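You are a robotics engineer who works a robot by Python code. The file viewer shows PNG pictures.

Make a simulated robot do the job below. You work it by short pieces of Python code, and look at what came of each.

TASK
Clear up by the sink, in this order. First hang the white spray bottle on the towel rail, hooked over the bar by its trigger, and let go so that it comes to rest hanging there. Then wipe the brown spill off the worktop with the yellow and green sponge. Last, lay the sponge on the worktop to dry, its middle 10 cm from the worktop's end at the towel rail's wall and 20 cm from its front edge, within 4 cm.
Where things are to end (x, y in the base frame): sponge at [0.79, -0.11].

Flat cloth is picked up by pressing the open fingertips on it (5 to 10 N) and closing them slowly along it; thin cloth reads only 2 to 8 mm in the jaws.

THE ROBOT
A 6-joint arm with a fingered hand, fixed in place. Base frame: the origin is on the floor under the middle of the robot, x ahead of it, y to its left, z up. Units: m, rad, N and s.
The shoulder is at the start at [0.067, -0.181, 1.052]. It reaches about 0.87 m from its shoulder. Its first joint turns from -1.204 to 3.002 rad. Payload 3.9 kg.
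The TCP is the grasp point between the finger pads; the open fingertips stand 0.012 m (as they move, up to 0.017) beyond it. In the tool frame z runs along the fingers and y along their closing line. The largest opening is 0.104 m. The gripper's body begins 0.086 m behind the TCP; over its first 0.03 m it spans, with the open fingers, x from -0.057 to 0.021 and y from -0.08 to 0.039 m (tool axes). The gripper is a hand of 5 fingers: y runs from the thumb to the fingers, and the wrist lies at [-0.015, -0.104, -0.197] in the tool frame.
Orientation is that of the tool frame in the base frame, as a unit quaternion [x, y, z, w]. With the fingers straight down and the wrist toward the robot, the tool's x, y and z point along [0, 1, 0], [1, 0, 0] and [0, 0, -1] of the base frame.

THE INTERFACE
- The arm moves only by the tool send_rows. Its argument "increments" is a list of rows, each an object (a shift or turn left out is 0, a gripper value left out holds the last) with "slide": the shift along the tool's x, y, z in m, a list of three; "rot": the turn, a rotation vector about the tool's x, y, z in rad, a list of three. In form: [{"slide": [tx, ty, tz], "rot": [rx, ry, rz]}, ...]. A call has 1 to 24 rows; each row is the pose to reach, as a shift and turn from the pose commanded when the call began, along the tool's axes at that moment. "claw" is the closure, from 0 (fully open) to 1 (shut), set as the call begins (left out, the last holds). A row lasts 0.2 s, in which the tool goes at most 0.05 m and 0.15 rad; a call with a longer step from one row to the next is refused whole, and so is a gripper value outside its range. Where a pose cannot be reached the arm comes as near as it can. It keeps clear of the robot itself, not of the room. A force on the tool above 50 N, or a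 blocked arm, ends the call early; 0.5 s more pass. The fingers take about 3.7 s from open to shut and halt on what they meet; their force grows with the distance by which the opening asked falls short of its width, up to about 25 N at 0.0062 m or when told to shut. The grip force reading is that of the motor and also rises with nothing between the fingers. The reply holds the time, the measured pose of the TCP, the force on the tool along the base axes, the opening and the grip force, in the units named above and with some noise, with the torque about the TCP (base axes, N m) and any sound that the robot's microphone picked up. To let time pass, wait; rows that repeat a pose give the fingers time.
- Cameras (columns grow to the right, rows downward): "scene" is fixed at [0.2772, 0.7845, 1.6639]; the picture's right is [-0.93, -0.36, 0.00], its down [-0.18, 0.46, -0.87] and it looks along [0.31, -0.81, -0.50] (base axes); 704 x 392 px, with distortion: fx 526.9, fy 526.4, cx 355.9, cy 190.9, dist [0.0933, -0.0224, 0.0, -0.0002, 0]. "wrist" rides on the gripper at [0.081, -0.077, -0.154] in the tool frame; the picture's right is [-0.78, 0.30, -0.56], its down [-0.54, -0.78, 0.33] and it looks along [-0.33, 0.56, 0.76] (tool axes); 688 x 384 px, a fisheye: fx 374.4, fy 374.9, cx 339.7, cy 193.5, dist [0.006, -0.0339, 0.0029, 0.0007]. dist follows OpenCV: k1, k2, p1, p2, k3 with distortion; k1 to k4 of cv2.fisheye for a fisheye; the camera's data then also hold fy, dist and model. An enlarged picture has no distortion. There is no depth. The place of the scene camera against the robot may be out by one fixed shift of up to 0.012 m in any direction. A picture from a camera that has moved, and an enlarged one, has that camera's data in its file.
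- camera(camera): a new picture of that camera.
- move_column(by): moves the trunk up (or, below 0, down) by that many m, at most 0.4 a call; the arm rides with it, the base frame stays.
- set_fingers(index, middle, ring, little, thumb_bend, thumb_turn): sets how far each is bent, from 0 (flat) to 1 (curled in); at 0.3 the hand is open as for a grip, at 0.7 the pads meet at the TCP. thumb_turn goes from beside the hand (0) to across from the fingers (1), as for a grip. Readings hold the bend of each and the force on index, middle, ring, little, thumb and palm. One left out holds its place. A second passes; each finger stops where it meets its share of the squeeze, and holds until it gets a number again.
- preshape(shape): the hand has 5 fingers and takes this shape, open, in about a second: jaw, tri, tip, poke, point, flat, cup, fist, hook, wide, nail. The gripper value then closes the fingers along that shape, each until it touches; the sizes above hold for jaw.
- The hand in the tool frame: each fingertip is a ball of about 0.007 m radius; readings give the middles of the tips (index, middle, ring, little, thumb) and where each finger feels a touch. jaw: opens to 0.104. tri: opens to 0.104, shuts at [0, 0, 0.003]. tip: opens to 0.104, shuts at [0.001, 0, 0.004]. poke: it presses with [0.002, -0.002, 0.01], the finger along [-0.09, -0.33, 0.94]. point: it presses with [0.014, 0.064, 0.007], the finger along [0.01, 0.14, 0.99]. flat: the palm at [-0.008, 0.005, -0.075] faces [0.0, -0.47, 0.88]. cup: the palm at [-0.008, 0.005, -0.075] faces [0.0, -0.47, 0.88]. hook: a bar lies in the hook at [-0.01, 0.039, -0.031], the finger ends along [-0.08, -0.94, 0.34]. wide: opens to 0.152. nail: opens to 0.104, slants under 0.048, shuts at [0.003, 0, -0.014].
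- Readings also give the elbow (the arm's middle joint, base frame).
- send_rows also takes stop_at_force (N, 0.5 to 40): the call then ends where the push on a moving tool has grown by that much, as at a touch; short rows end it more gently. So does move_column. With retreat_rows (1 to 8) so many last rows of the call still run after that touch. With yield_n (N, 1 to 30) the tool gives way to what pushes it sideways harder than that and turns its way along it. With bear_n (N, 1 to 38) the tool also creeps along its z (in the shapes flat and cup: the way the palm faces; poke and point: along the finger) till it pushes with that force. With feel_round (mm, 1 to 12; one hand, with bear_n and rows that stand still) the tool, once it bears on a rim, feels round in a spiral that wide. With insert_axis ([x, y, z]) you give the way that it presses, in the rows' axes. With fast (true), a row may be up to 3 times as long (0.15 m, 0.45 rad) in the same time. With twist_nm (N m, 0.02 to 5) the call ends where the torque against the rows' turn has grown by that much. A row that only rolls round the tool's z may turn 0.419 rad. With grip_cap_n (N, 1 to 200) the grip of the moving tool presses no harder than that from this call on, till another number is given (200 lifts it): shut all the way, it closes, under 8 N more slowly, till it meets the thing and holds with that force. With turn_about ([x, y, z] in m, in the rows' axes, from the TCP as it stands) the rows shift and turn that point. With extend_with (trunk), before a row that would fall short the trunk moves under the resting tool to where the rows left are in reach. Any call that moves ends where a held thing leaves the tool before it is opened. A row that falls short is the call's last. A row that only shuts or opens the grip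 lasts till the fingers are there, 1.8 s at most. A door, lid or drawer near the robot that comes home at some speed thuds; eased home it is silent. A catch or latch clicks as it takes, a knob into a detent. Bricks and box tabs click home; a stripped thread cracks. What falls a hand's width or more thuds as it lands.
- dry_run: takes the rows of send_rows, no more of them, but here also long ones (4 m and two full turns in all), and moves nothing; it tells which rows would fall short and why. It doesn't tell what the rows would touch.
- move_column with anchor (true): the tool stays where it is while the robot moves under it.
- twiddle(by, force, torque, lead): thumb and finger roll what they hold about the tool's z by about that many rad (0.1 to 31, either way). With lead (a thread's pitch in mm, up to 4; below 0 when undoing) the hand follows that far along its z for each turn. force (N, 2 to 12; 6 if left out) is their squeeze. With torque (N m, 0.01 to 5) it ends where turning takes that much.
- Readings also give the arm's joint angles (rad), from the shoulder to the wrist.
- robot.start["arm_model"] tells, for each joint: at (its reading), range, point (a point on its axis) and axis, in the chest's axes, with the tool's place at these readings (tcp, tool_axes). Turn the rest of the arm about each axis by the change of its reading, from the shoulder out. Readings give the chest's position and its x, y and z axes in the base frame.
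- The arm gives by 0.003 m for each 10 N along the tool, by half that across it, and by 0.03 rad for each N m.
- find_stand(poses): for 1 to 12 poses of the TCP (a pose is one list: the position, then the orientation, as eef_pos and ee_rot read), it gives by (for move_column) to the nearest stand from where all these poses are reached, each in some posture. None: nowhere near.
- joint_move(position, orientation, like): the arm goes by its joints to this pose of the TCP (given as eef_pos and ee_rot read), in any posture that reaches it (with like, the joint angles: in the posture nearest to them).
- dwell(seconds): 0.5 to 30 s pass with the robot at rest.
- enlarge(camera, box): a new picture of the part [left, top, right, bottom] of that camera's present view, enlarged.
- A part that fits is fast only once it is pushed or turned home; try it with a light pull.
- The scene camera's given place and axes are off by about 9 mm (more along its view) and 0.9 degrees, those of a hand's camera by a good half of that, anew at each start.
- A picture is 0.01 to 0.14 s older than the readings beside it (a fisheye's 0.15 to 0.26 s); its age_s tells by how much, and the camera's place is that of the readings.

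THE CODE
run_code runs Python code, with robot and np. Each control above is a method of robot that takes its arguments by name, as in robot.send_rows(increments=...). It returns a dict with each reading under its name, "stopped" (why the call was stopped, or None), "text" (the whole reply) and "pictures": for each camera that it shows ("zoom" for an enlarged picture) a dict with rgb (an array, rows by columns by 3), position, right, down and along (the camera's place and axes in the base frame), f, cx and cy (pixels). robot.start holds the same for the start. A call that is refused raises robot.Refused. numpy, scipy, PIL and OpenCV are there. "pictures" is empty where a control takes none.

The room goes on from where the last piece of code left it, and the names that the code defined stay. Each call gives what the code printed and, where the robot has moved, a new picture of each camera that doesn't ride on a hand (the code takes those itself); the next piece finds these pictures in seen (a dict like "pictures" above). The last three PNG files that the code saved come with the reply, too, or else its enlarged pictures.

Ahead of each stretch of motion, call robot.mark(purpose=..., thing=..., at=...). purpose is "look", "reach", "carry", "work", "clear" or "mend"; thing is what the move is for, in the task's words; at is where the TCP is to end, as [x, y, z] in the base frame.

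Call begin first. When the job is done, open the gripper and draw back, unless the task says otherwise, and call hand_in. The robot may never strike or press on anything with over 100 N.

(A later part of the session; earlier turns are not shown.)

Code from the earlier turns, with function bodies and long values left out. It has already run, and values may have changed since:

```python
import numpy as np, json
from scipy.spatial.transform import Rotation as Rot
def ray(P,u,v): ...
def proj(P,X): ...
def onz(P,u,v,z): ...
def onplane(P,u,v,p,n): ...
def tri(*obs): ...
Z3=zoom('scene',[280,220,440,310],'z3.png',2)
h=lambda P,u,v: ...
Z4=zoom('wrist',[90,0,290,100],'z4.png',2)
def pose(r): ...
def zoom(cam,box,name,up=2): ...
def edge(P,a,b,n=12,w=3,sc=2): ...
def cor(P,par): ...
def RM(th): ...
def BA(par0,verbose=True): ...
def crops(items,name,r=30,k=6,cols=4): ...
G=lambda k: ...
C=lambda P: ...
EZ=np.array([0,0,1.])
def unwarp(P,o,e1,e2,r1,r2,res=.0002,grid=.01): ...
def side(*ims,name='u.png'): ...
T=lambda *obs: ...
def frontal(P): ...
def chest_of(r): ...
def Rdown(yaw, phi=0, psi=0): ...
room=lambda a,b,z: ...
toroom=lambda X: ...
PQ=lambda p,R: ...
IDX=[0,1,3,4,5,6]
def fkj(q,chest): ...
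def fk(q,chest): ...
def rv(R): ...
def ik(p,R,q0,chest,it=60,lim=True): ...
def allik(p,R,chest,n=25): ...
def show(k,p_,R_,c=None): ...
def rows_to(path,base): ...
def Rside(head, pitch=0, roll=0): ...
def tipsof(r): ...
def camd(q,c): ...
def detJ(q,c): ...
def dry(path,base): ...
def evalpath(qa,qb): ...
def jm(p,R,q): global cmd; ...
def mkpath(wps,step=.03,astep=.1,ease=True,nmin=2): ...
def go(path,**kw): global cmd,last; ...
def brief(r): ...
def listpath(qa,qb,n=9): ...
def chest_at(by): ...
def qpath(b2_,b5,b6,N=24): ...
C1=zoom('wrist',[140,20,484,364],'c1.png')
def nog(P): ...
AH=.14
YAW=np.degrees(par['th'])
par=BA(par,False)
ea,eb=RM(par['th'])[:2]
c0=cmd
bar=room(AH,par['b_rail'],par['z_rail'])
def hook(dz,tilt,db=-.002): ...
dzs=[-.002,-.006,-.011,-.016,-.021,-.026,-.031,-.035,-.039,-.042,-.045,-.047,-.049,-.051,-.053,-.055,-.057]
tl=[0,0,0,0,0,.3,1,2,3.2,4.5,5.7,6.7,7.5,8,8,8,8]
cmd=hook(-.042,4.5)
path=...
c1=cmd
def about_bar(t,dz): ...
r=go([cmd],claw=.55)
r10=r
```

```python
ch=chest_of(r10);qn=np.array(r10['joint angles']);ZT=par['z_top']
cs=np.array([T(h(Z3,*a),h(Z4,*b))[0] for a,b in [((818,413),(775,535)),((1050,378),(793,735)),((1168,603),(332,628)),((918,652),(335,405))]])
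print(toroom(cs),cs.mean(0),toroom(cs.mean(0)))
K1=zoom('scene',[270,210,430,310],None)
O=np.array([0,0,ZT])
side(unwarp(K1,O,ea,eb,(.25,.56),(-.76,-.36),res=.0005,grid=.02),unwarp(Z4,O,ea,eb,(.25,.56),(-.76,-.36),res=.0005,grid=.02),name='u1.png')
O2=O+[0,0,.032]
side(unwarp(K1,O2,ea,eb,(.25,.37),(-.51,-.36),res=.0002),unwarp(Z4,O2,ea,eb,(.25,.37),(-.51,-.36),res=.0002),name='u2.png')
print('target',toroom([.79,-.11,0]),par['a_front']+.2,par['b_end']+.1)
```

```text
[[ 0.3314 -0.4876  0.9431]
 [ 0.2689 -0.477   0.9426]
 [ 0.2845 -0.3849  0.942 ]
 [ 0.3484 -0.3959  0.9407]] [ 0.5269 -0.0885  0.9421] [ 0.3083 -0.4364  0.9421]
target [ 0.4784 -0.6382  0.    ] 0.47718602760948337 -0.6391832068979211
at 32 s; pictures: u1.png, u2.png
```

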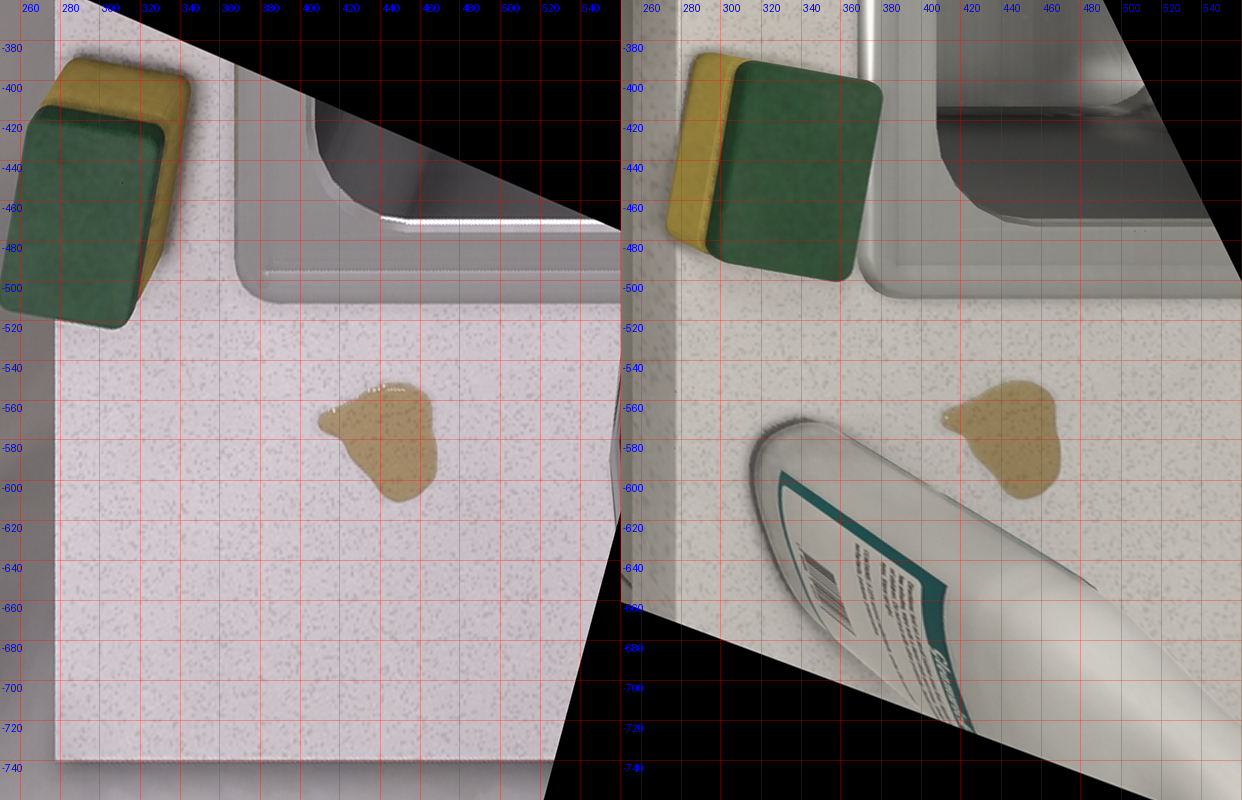

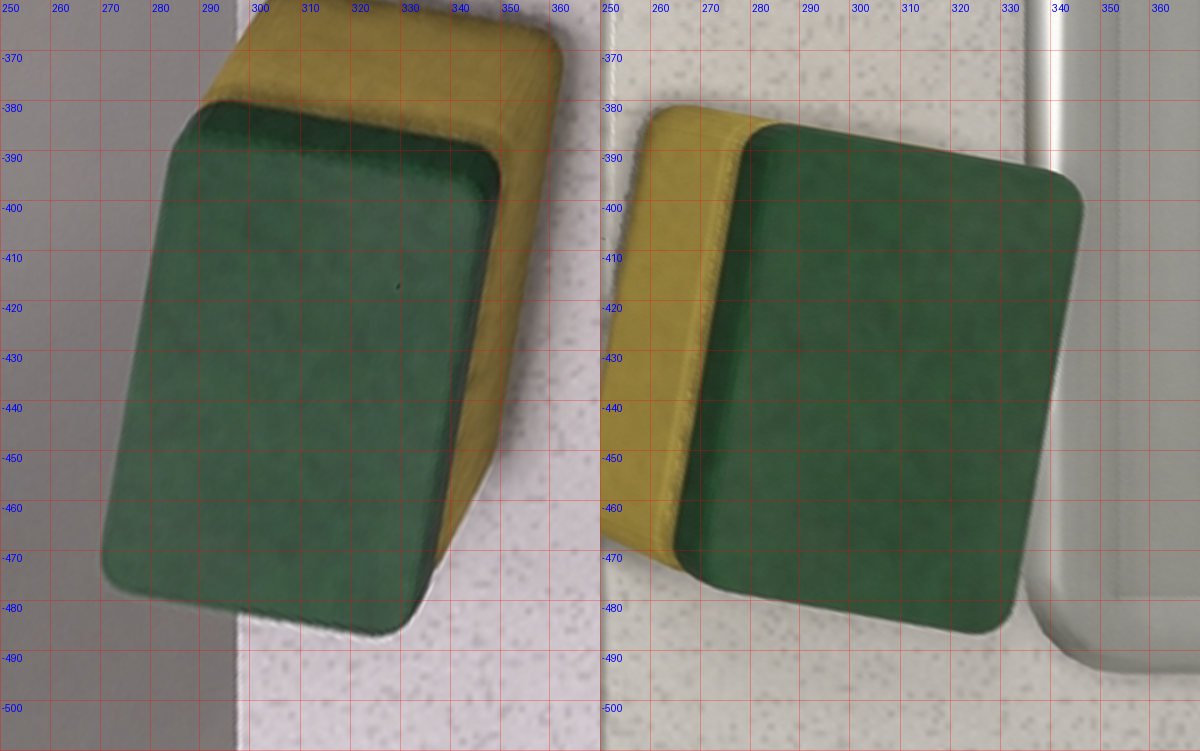

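```python
for by in (.09,.06,.03,0):
  for yaw,phi,psi in ((42,8,3),(45,14,4)):
    c=chest_at(by);print(by,yaw,phi,psi)
    for k,p_ in (('w0',room(.365,-.583,.96)),('w1',room(.51,-.583,.93)),('pl',room(.478,-.638,.93)),('up',room(.46,-.62,1.0))):
        q,e=ik(p_,Rdown(yaw,phi,psi),[1.4,.2,0,1,-2.6,1.5,2.5],c,lim=False);print('   ',k,q[IDX].round(2),round(e,4),round(detJ(q,c),3),toroom(fk(q,c)[2][3]).round(2))
Rs=Rdown(35.5,8,3);SPc=room(.3085,-.436,ZT)
ps=SPc+EZ*.021-Rs[:,2]*.0037
back=(room(.139,-.60,1.135),Rdown(YAW,47))
path=mkpath([back,(room(.19,-.52,1.115),Rdown(42,32,1)),(ps-Rs[:,2]*.065,Rs)],step=.022,astep=.07)
print(len(path),dry(path+[(ps,Rs)],cmd))
q=qn
for p_,R_ in path+[(ps,Rs)]:
    q,e=ik(p_,R_,q,ch);print(toroom(p_).round(3),q[IDX].round(2),round(e,3),round(detJ(q,ch),3))
```

```text
0.09 42 8 3
    w0 [ 1.07  0.21  1.23 -2.58  1.58  2.4 ] 0.0 0.043 [ 0.05 -0.41  0.98]
    w1 [ 1.59 -0.02  0.05 -2.7   0.93  2.21] 0.0033 -0.003 [ 0.14 -0.39  1.14]
    pl [ 1.5   0.08  0.23 -2.68  1.05  2.17] 0.0222 0.007 [ 0.11 -0.41  1.11]
    up [ 1.53  0.08  0.41 -2.69  1.24  2.26] 0.0 0.018 [ 0.11 -0.41  1.12]
0.09 45 14 4
    w0 [ 1.03  0.2   1.3  -2.6   1.55  2.32] 0.0 0.042 [ 0.05 -0.4   0.97]
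    w1 [ 1.4  -0.02  0.43 -2.77  1.06  2.21] 0.0 0.016 [ 0.14 -0.38  1.08]
    pl [ 1.6   0.07 -0.   -2.63  0.87  1.99] 0.0049 -0.004 [ 0.12 -0.41  1.15]
    up [ 1.43  0.08  0.61 -2.71  1.28  2.21] 0.0001 0.028 [ 0.11 -0.41  1.09]
0.06 42 8 3
    w0 [ 1.14  0.21  1.27 -2.58  1.65  2.44] 0.0 0.042 [ 0.06 -0.42  0.96]
    w1 [ 1.52 -0.01  0.37 -2.75  1.13  2.31] 0.0 0.014 [ 0.14 -0.4   1.08]
    pl [ 1.6   0.08  0.19 -2.67  1.08  2.18] 0.0106 0.005 [ 0.12 -0.42  1.11]
    up [ 1.57  0.09  0.51 -2.71  1.34  2.3 ] 0.0 0.023 [ 0.12 -0.42  1.09]
0.06 45 14 4
    w0 [ 1.1   0.21  1.34 -2.6   1.63  2.36] 0.0 0.041 [ 0.05 -0.41  0.95]
    w1 [ 1.42 -0.02  0.58 -2.79  1.18  2.26] 0.0 0.025 [ 0.14 -0.39  1.04]
    pl [ 1.53  0.07  0.33 -2.69  1.09  2.11] 0.0 0.012 [ 0.12 -0.41  1.08]
    up [ 1.48  0.08  0.68 -2.72  1.36  2.24] 0.0 0.031 [ 0.12 -0.42  1.07]
0.03 42 8 3
    w0 [ 1.22  0.22  1.29 -2.58  1.72  2.47] 0.0 0.042 [ 0.07 -0.43  0.95]
    w1 [ 1.54 -0.01  0.51 -2.77  1.25  2.36] 0.0 0.022 [ 0.15 -0.4   1.04]
    pl [ 1.72  0.08  0.1  -2.67  1.08  2.17] 0.001 0.0 [ 0.13 -0.42  1.1 ]
    up [ 1.63  0.09  0.56 -2.71  1.41  2.33] 0.0001 0.026 [ 0.12 -0.43  1.07]
0.03 45 14 4
    w0 [ 1.19  0.21  1.37 -2.59  1.7   2.39] 0.0 0.041 [ 0.07 -0.42  0.93]
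    w1 [ 1.46 -0.02  0.68 -2.8   1.28  2.3 ] 0.0001 0.029 [ 0.15 -0.39  1.01]
    pl [ 1.54  0.08  0.49 -2.71  1.21  2.17] 0.0 0.021 [ 0.13 -0.42  1.04]
    up [ 1.55  0.08  0.72 -2.73  1.43  2.27] 0.0 0.033 [ 0.12 -0.42  1.05]
0 42 8 3
    w0 [ 1.31  0.22  1.31 -2.57  1.79  2.5 ] 0.0 0.042 [ 0.08 -0.44  0.93]
    w1 [ 1.59 -0.01  0.59 -2.78  1.34  2.4 ] 0.0 0.026 [ 0.15 -0.41  1.01]
    pl [ 1.7   0.08  0.34 -2.7   1.25  2.26] 0.0001 0.014 [ 0.13 -0.43  1.05]
    up [ 1.7   0.09  0.58 -2.72  1.47  2.36] 0.0001 0.028 [ 0.13 -0.43  1.05]
0 45 14 4
    w0 [ 1.27  0.22  1.38 -2.59  1.76  2.42] 0.0001 0.041 [ 0.08 -0.44  0.92]
    w1 [ 1.51 -0.02  0.74 -2.81  1.36  2.33] 0.0 0.032 [ 0.15 -0.4   0.99]
    pl [ 1.58  0.08  0.57 -2.72  1.3   2.22] 0.0001 0.026 [ 0.13 -0.43  1.01]
    up [ 1.63  0.08  0.73 -2.73  1.49  2.29] 0.0 0.034 [ 0.13 -0.43  1.03]
17 every row is in reach
[ 0.137 -0.651  1.109] [ 0.56  0.88  1.85 -2.36  1.26  2.28] 0.0 0.019
[ 0.136 -0.638  1.117] [ 0.58  0.89  1.89 -2.34  1.31  2.31] 0.0 0.018
[ 0.136 -0.623  1.126] [ 0.59  0.9   1.94 -2.33  1.36  2.35] 0.0 0.018
[ 0.138 -0.605  1.134] [ 0.61  0.88  1.99 -2.33  1.43  2.39] 0.0 0.017
[ 0.144 -0.584  1.137] [ 0.65  0.83  2.02 -2.34  1.53  2.43] 0.0 0.017
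[ 0.156 -0.563  1.135] [ 0.69  0.75  2.04 -2.37  1.64  2.47] 0.0 0.018
[ 0.171 -0.542  1.127] [ 0.71  0.65  2.05 -2.42  1.73  2.51] 0.0 0.019
[ 0.189 -0.521  1.116] [ 0.71  0.55  2.06 -2.48  1.8   2.53] 0.0 0.02
[ 0.207 -0.503  1.102] [ 0.7   0.46  2.06 -2.54  1.84  2.56] 0.0 0.02
[ 0.224 -0.487  1.088] [ 0.68  0.37  2.06 -2.6   1.86  2.57] 0.0 0.021
[ 0.24  -0.473  1.072] [ 0.66  0.3   2.04 -2.65  1.86  2.58] 0.0 0.021
[ 0.255 -0.461  1.057] [ 0.63  0.23  2.02 -2.69  1.85  2.6 ] 0.0 0.022
[ 0.269 -0.451  1.042] [ 0.61  0.18  2.   -2.73  1.83  2.61] 0.0 0.023
[ 0.281 -0.443  1.028] [ 0.59  0.14  1.97 -2.75  1.81  2.62] 0.0 0.024
[ 0.292 -0.436  1.016] [ 0.57  0.1   1.94 -2.77  1.79  2.63] 0.0 0.025
[ 0.3   -0.43   1.006] [ 0.56  0.07  1.92 -2.78  1.77  2.64] 0.0 0.025
[ 0.307 -0.426  0.999] [ 0.55  0.06  1.9  -2.79  1.75  2.64] 0.0 0.026
[ 0.308 -0.435  0.935] [ 0.44  0.07  1.81 -2.78  1.56  2.58] 0.0 0.029
at 32 s; pictures: scene
```

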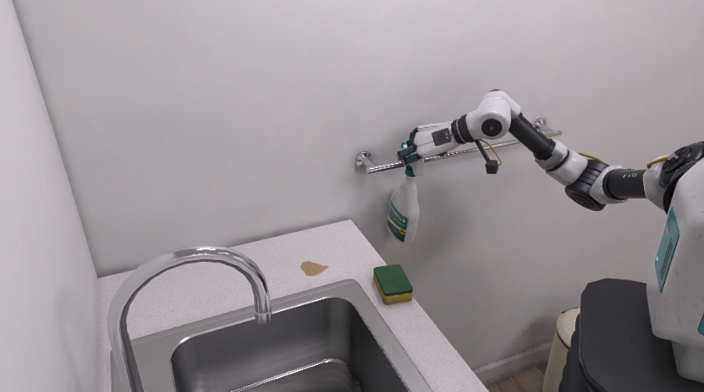

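```python
Rs=Rdown(35.5,11,5);ps=SPc+EZ*.0195-Rs[:,2]*.0035
pre=ps+EZ*.06+room(-.004,0,0)
path=mkpath([back,(room(.19,-.52,1.115),Rdown(42,32,2)),(pre,Rs)],step=.024,astep=.075)
d=dry(path+[(ps,Rs)],cmd);print(len(path),d,ik(ps,Rs,q,ch)[0],ik(pre,Rs,q,ch)[0]);assert d.startswith('every')
r=go(path[:5],claw=0.05);print(r['stopped'],r['contact_force'])
assert not r['stopped']
robot.mark(purpose='reach',thing='yellow and green sponge',at=[float(v) for v in ps])
r=go(path[5:]);brief(r);r11=r
M1=zoom('wrist',[140,60,464,384],'m1.png')
M2=zoom('scene',[350,130,480,255],'m2.png')
M3=zoom('scene',[340,230,460,310],'m3.png')
```

```text
15 every row is in reach [ 0.4034  0.0611  0.      1.8528 -2.8064  1.5102  2.5509] [ 0.5167  0.0765  0.      1.9186 -2.7879  1.6795  2.6088]
None [0.3, 0.3, 0.0]
time: 35.8
eef_pos: [0.5234, -0.092, 0.9905]
ee_rot: [0.448, 0.887, -0.01, 0.11]
contact_force: [-0.8, -0.1, -0.7]
moment: [0.01, 0.06, 0.0]
finger_gap: 0.0949
gripper_force: 0.1
bend: [0.33, 0.32, 0.95, 0.96, 0.34, 0.98]
finger forces: [0.0, 0.0, 0.1, 0.0, 0.0, 0.0]
fingertips: [[0.0088, 0.0569, 0.0029], [-0.0082, 0.0552, 0.0041], [-0.0253, -0.0068, -0.0557], [-0.0366, -0.008, -0.0625], [0.0009, -0.0586, 0.0019]]
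joint angles: [0.51, 0.079, 0.0, 1.922, -2.794, 1.676, 2.594]
joints allow a turn about the tool's z of: [0.0, -1.047]
room [ 0.3034 -0.4363  0.9905] F room [-0.6  0.5 -0.7] stopped None
at 36 s; pictures: scene, m1.png, m2.png, m3.png
```

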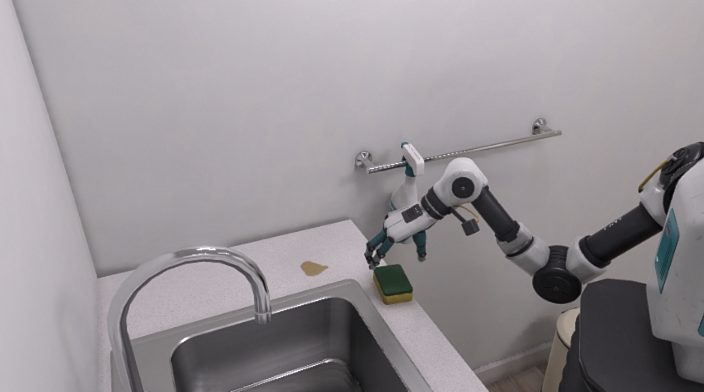

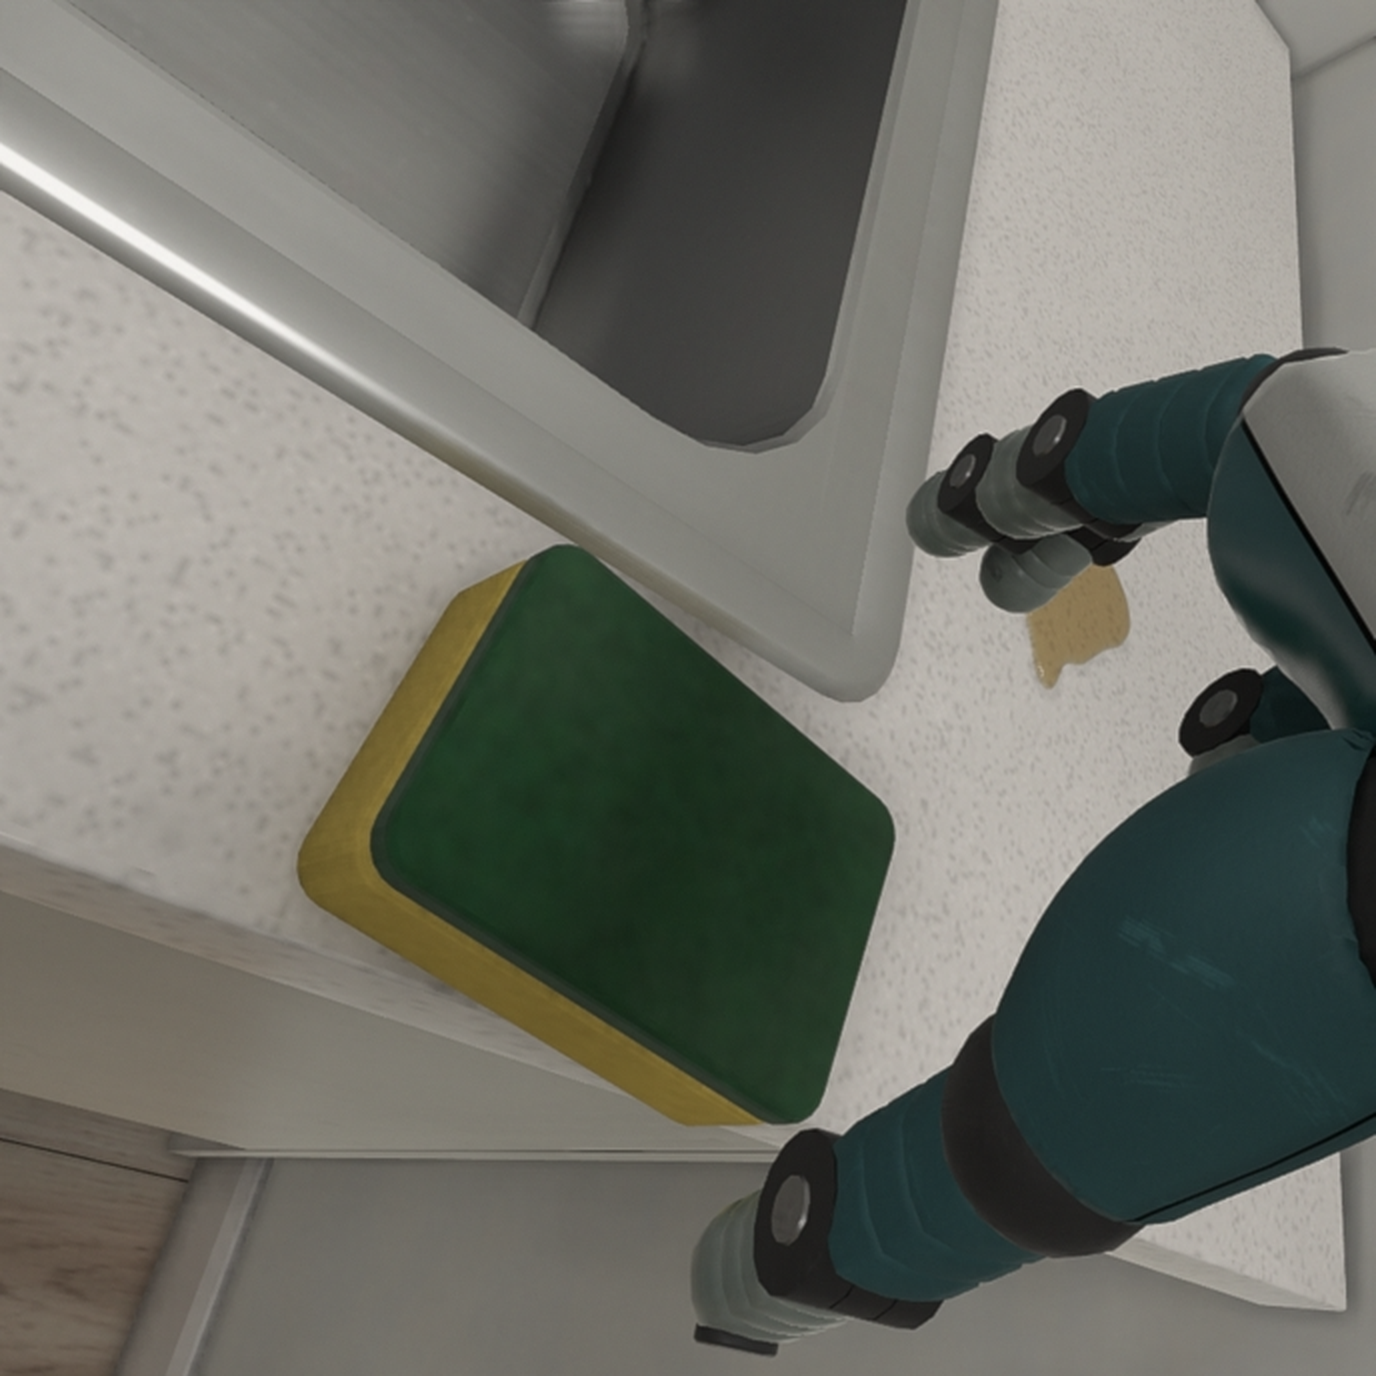

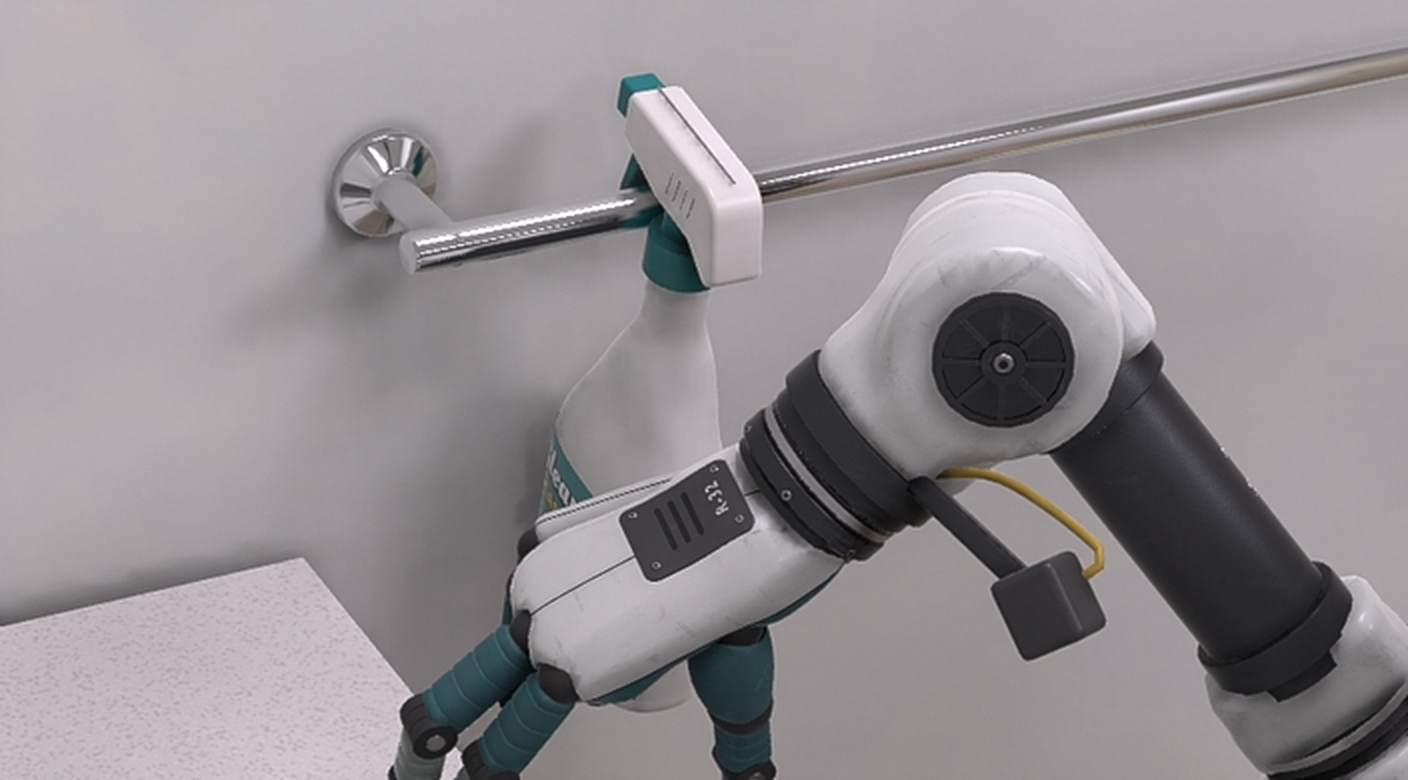

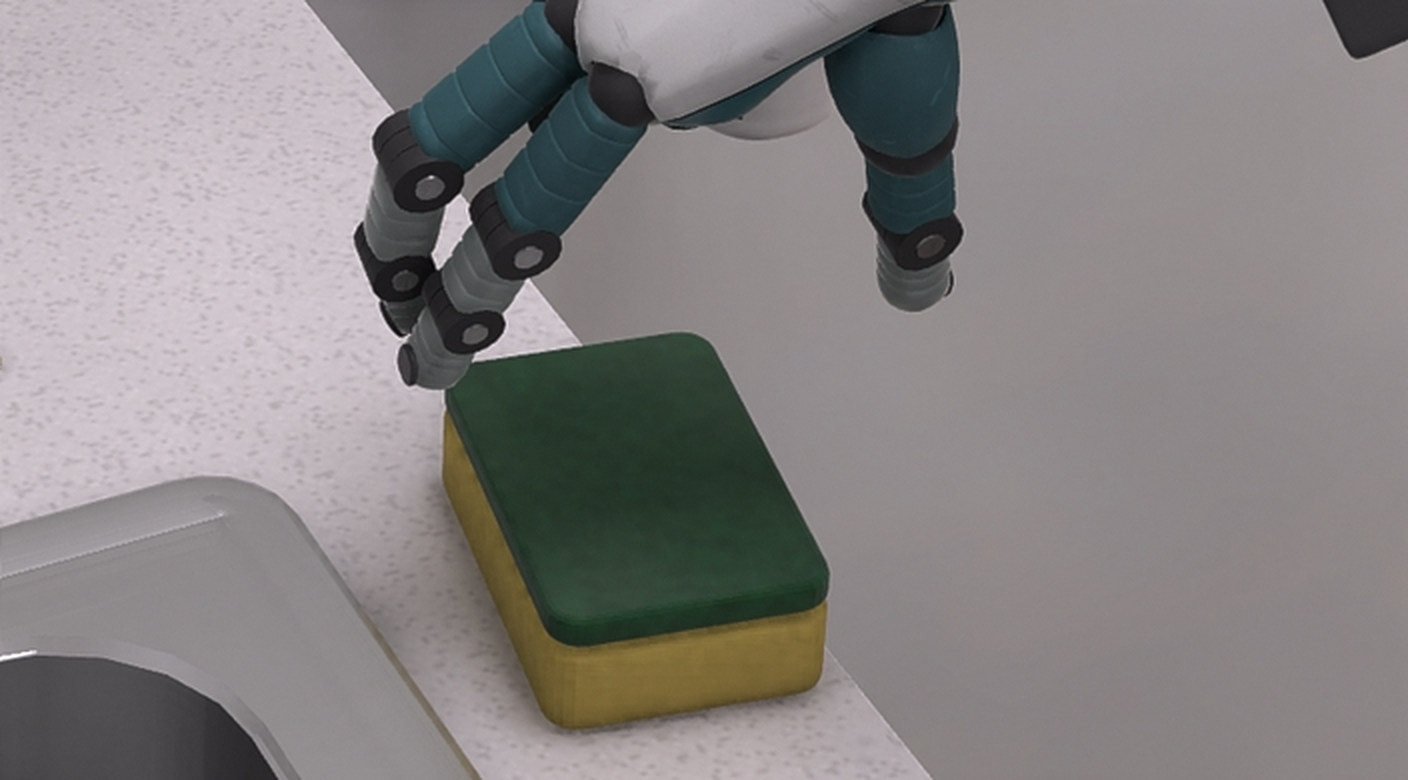

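```python
side(unwarp(M1,O2,ea,eb,(.25,.37),(-.51,-.36),res=.0002),unwarp(M3,O2,ea,eb,(.25,.37),(-.51,-.36),res=.0002),name='u2.png')
print(toroom(T(h(M1,1049,687),h(Z3,426,406),h(C1,9,645))[0]))
print(toroom(ps+np.array([[.009,.039,.0037],[-.009,.039,.0037],[0,-.04,.003],[-.025,.01,-.025]])@Rs.T)-[0,0,ZT])
```

```text
[ 0.4094 -0.5686  0.91  ]
[[ 0.3484 -0.4333  0.0209]
 [ 0.3454 -0.4507  0.0244]
 [ 0.2691 -0.4298  0.0166]
 [ 0.3127 -0.4559  0.053 ]]
at 36 s; pictures: u2.png
```

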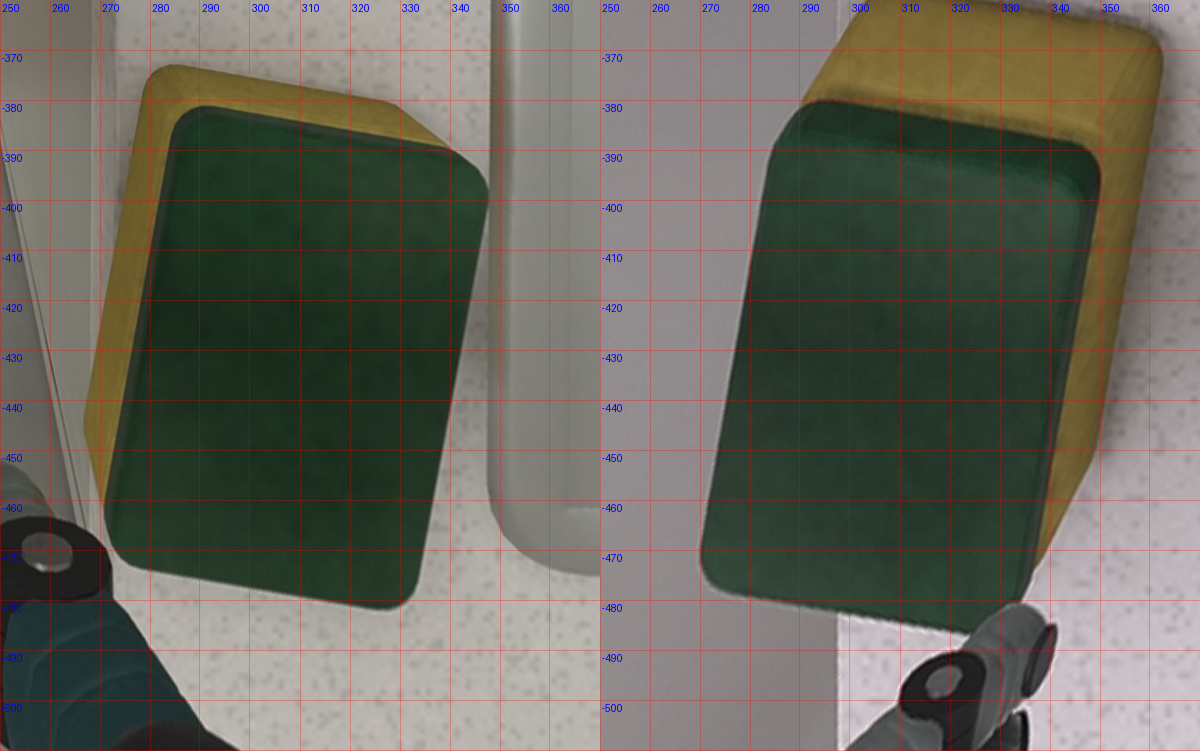

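```python
SPc=room(.3095,-.434,ZT);ps=SPc+EZ*.0178-Rs[:,2]*.0035
path=mkpath([(ps,Rs)],step=.014);d=dry(path,cmd);assert d.startswith('every'),d
r=go(path,claw=.17);brief(r)
assert not r['stopped'] and np.linalg.norm(r['contact_force'])<2.5
r=go([cmd],claw=1.0,grip_cap_n=20);brief(r);r12=r
print(toroom(tipsof(r))-[0,0,ZT])
N1=zoom('wrist',[140,60,464,384],'n1.png')
N3=zoom('scene',[340,230,460,310],'n3.png')
```

```text
time: 37.3
eef_pos: [0.5267, -0.0869, 0.9282]
ee_rot: [0.448, 0.887, -0.009, 0.111]
contact_force: [0.7, 0.2, -1.0]
moment: [0.0, -0.01, 0.02]
finger_gap: 0.0882
gripper_force: 0.1
bend: [0.36, 0.36, 0.95, 0.96, 0.36, 0.98]
finger forces: [0.0, 0.0, 0.0, 0.0, 0.1, 0.0]
fingertips: [[0.0078, 0.0514, 0.0044], [-0.0077, 0.0517, 0.0032], [-0.0253, -0.0068, -0.0557], [-0.0369, -0.0077, -0.0618], [0.0001, -0.0534, 0.0019]]
joint angles: [0.394, 0.054, 0.0, 1.852, -2.82, 1.499, 2.532]
joints allow a turn about the tool's z of: [0.0, -1.222]
room [ 0.3093 -0.4351  0.9282] F room [ 0.6 -0.4 -1. ] stopped None
time: 41.5
eef_pos: [0.5262, -0.0873, 0.9285]
ee_rot: [0.449, 0.887, -0.01, 0.11]
contact_force: [0.2, 0.5, 0.2]
mean force: [0.19, -0.01, 0.35]
moment: [-0.01, -0.02, 0.02]
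finger_gap: 0.0166
gripper_force: 20.2
bend: [0.71, 0.71, 0.98, 0.99, 0.55, 1.0]
finger forces: [0.0, 0.0, 0.0, 0.1, 0.0, 0.0]
fingertips: [[0.0073, 0.0065, 0.0023], [-0.0069, 0.0035, 0.003], [-0.0236, -0.0072, -0.0596], [-0.0359, -0.008, -0.0654], [0.0013, -0.0301, 0.0011]]
joint angles: [0.394, 0.056, 0.0, 1.854, -2.82, 1.501, 2.534]
joints allow a turn about the tool's z of: [0.0, -1.222]
room [ 0.3087 -0.435   0.9285] F room [0.5 0.2 0.2] stopped None
[[ 0.3164 -0.4294  0.0151]
 [ 0.3112 -0.4428  0.0171]
 [ 0.2949 -0.444   0.0807]
 [ 0.2919 -0.4545  0.0888]
 [ 0.2793 -0.4296  0.0145]]
at 42 s; pictures: scene, n1.png, n3.png
```

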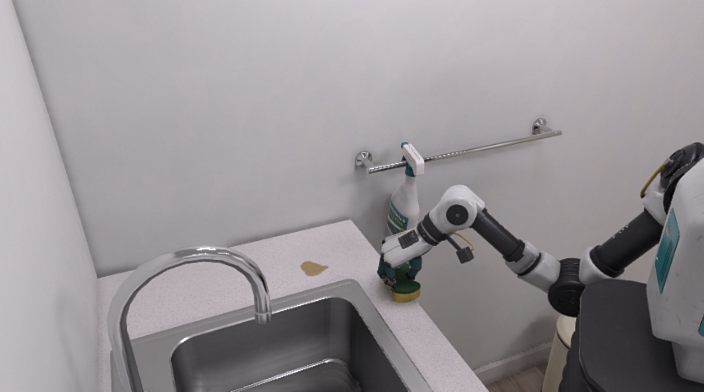

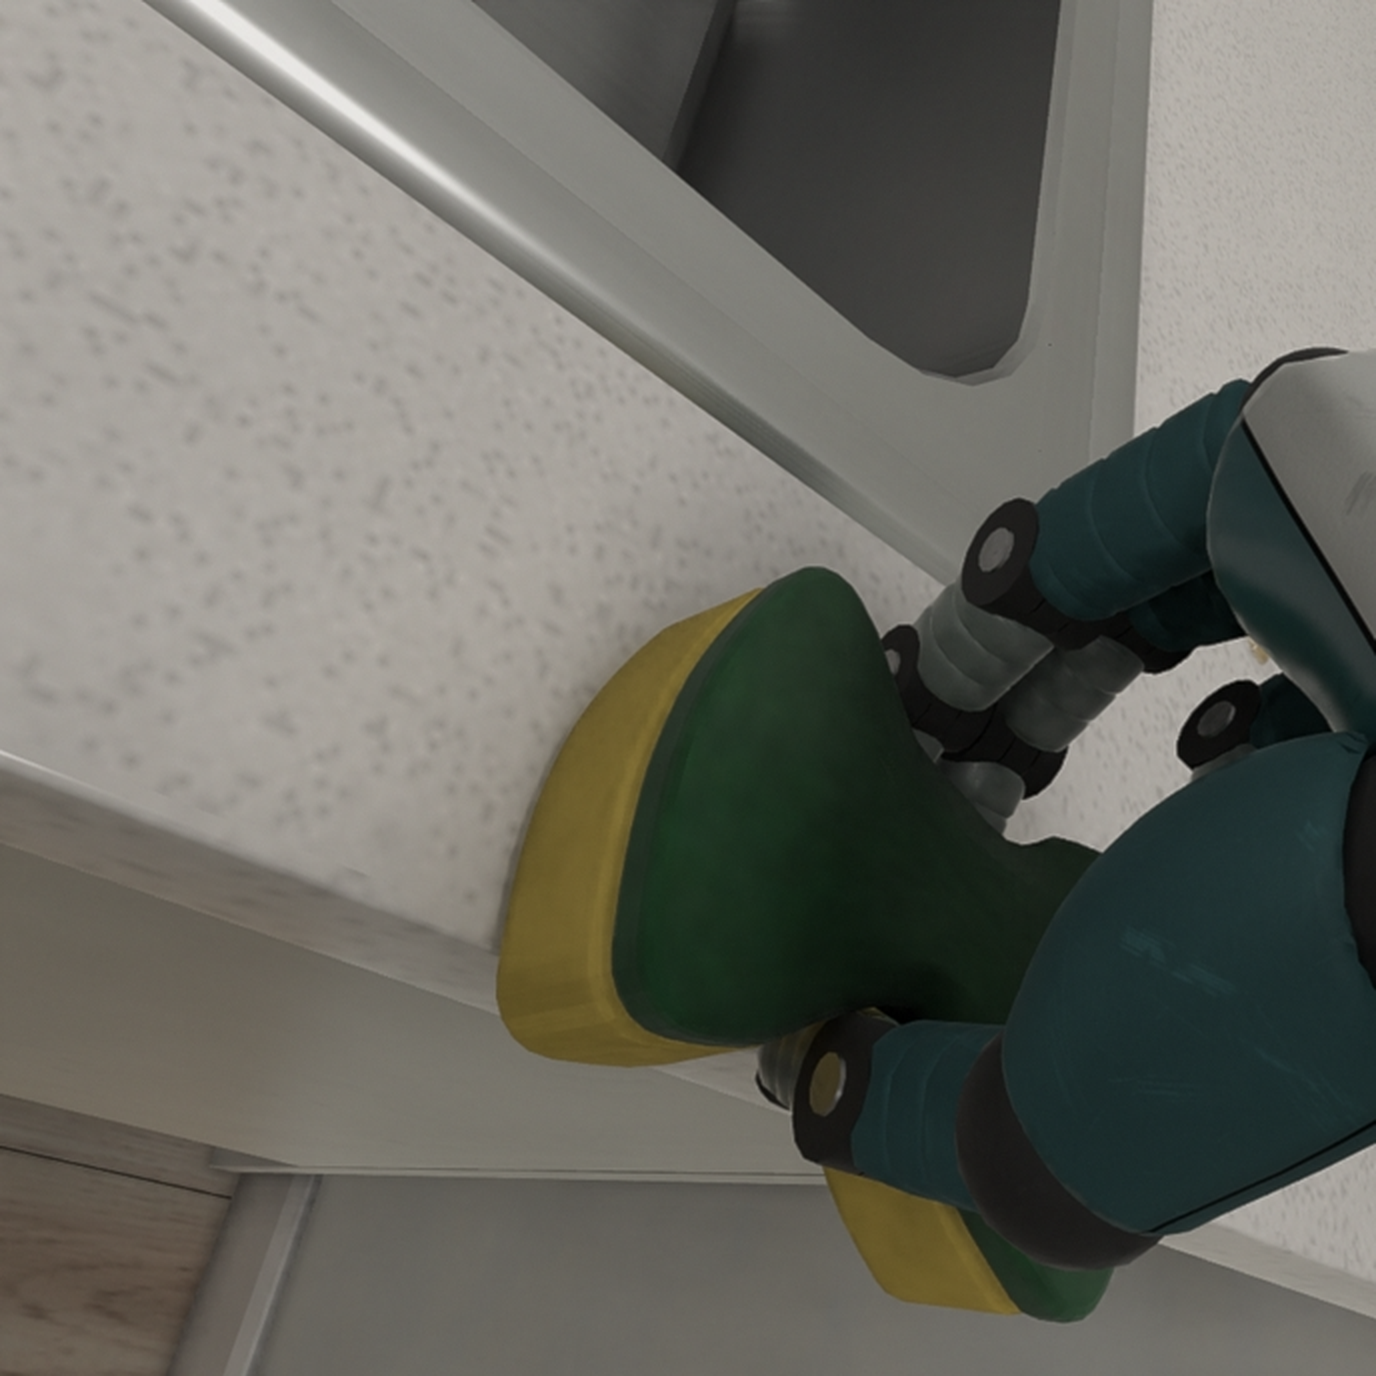

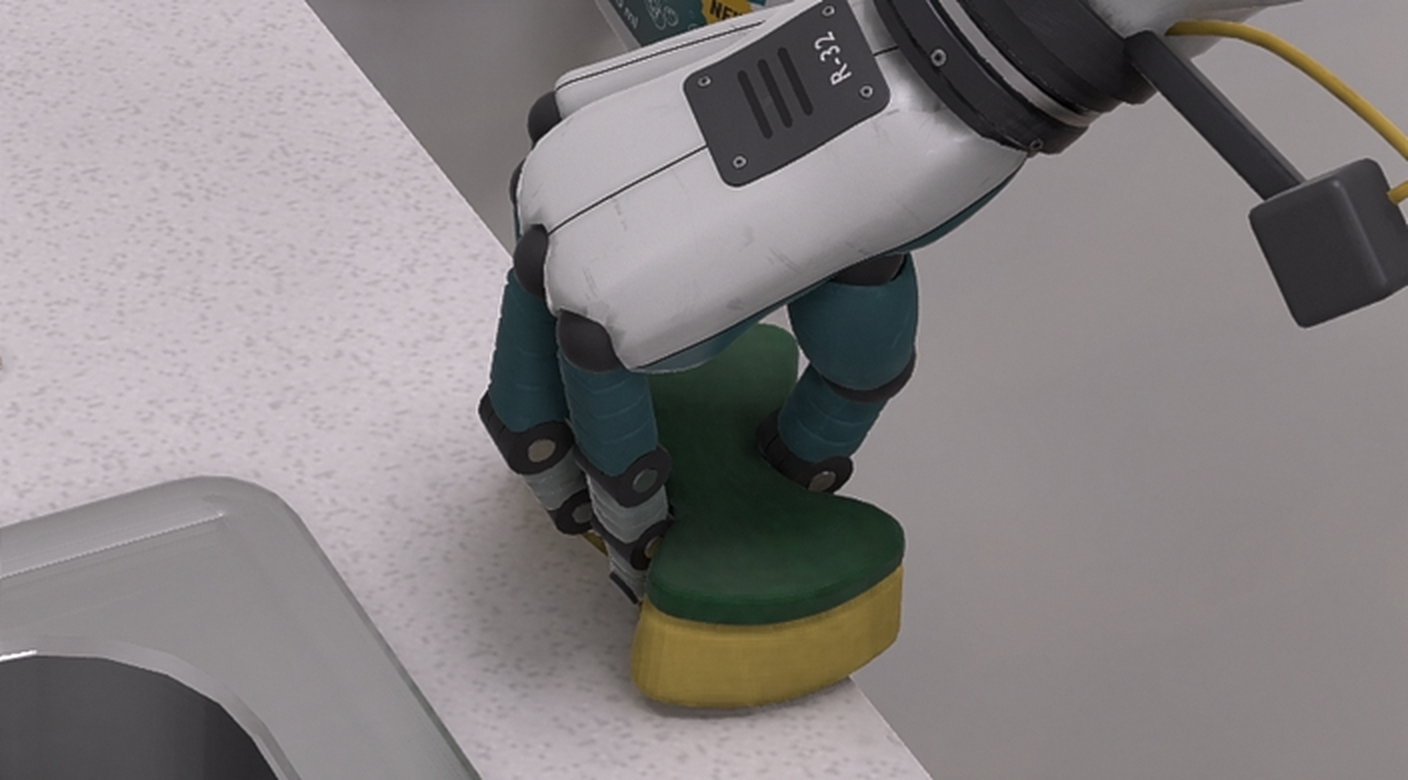

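```python
r=go([cmd],claw=.63);brief(r);r12=r
print(toroom(tipsof(r))-[0,0,ZT])
N1=zoom('wrist',[140,60,464,384],'n1.png')
N3=zoom('scene',[340,230,460,310],'n3.png')
```

```text
time: 43.5
eef_pos: [0.5262, -0.0871, 0.9285]
ee_rot: [0.449, 0.887, -0.01, 0.11]
contact_force: [-0.1, 0.1, -0.2]
mean force: [-0.18, 0.15, 1.0]
moment: [0.01, 0.02, 0.0]
finger_gap: 0.04
gripper_force: 18.8
bend: [0.54, 0.55, 0.97, 0.98, 0.59, 1.0]
finger forces: [0.1, 0.1, 0.1, 0.1, 0.0, 0.0]
fingertips: [[0.0083, 0.0279, 0.003], [-0.0098, 0.0275, 0.0016], [-0.0246, -0.0068, -0.0589], [-0.0361, -0.0082, -0.0643], [0.0013, -0.0175, 0.0009]]
joint angles: [0.394, 0.056, 0.0, 1.854, -2.82, 1.501, 2.534]
joints allow a turn about the tool's z of: [0.0, -1.222]
room [ 0.3088 -0.4349  0.9285] F room [ 0.   0.1 -0.2] stopped None
[[ 0.3378 -0.4316  0.0159]
 [ 0.3344 -0.4487  0.021 ]
 [ 0.2953 -0.445   0.0802]
 [ 0.2919 -0.4548  0.0877]
 [ 0.2918 -0.4312  0.0157]]
at 44 s; pictures: scene, n1.png, n3.png
```

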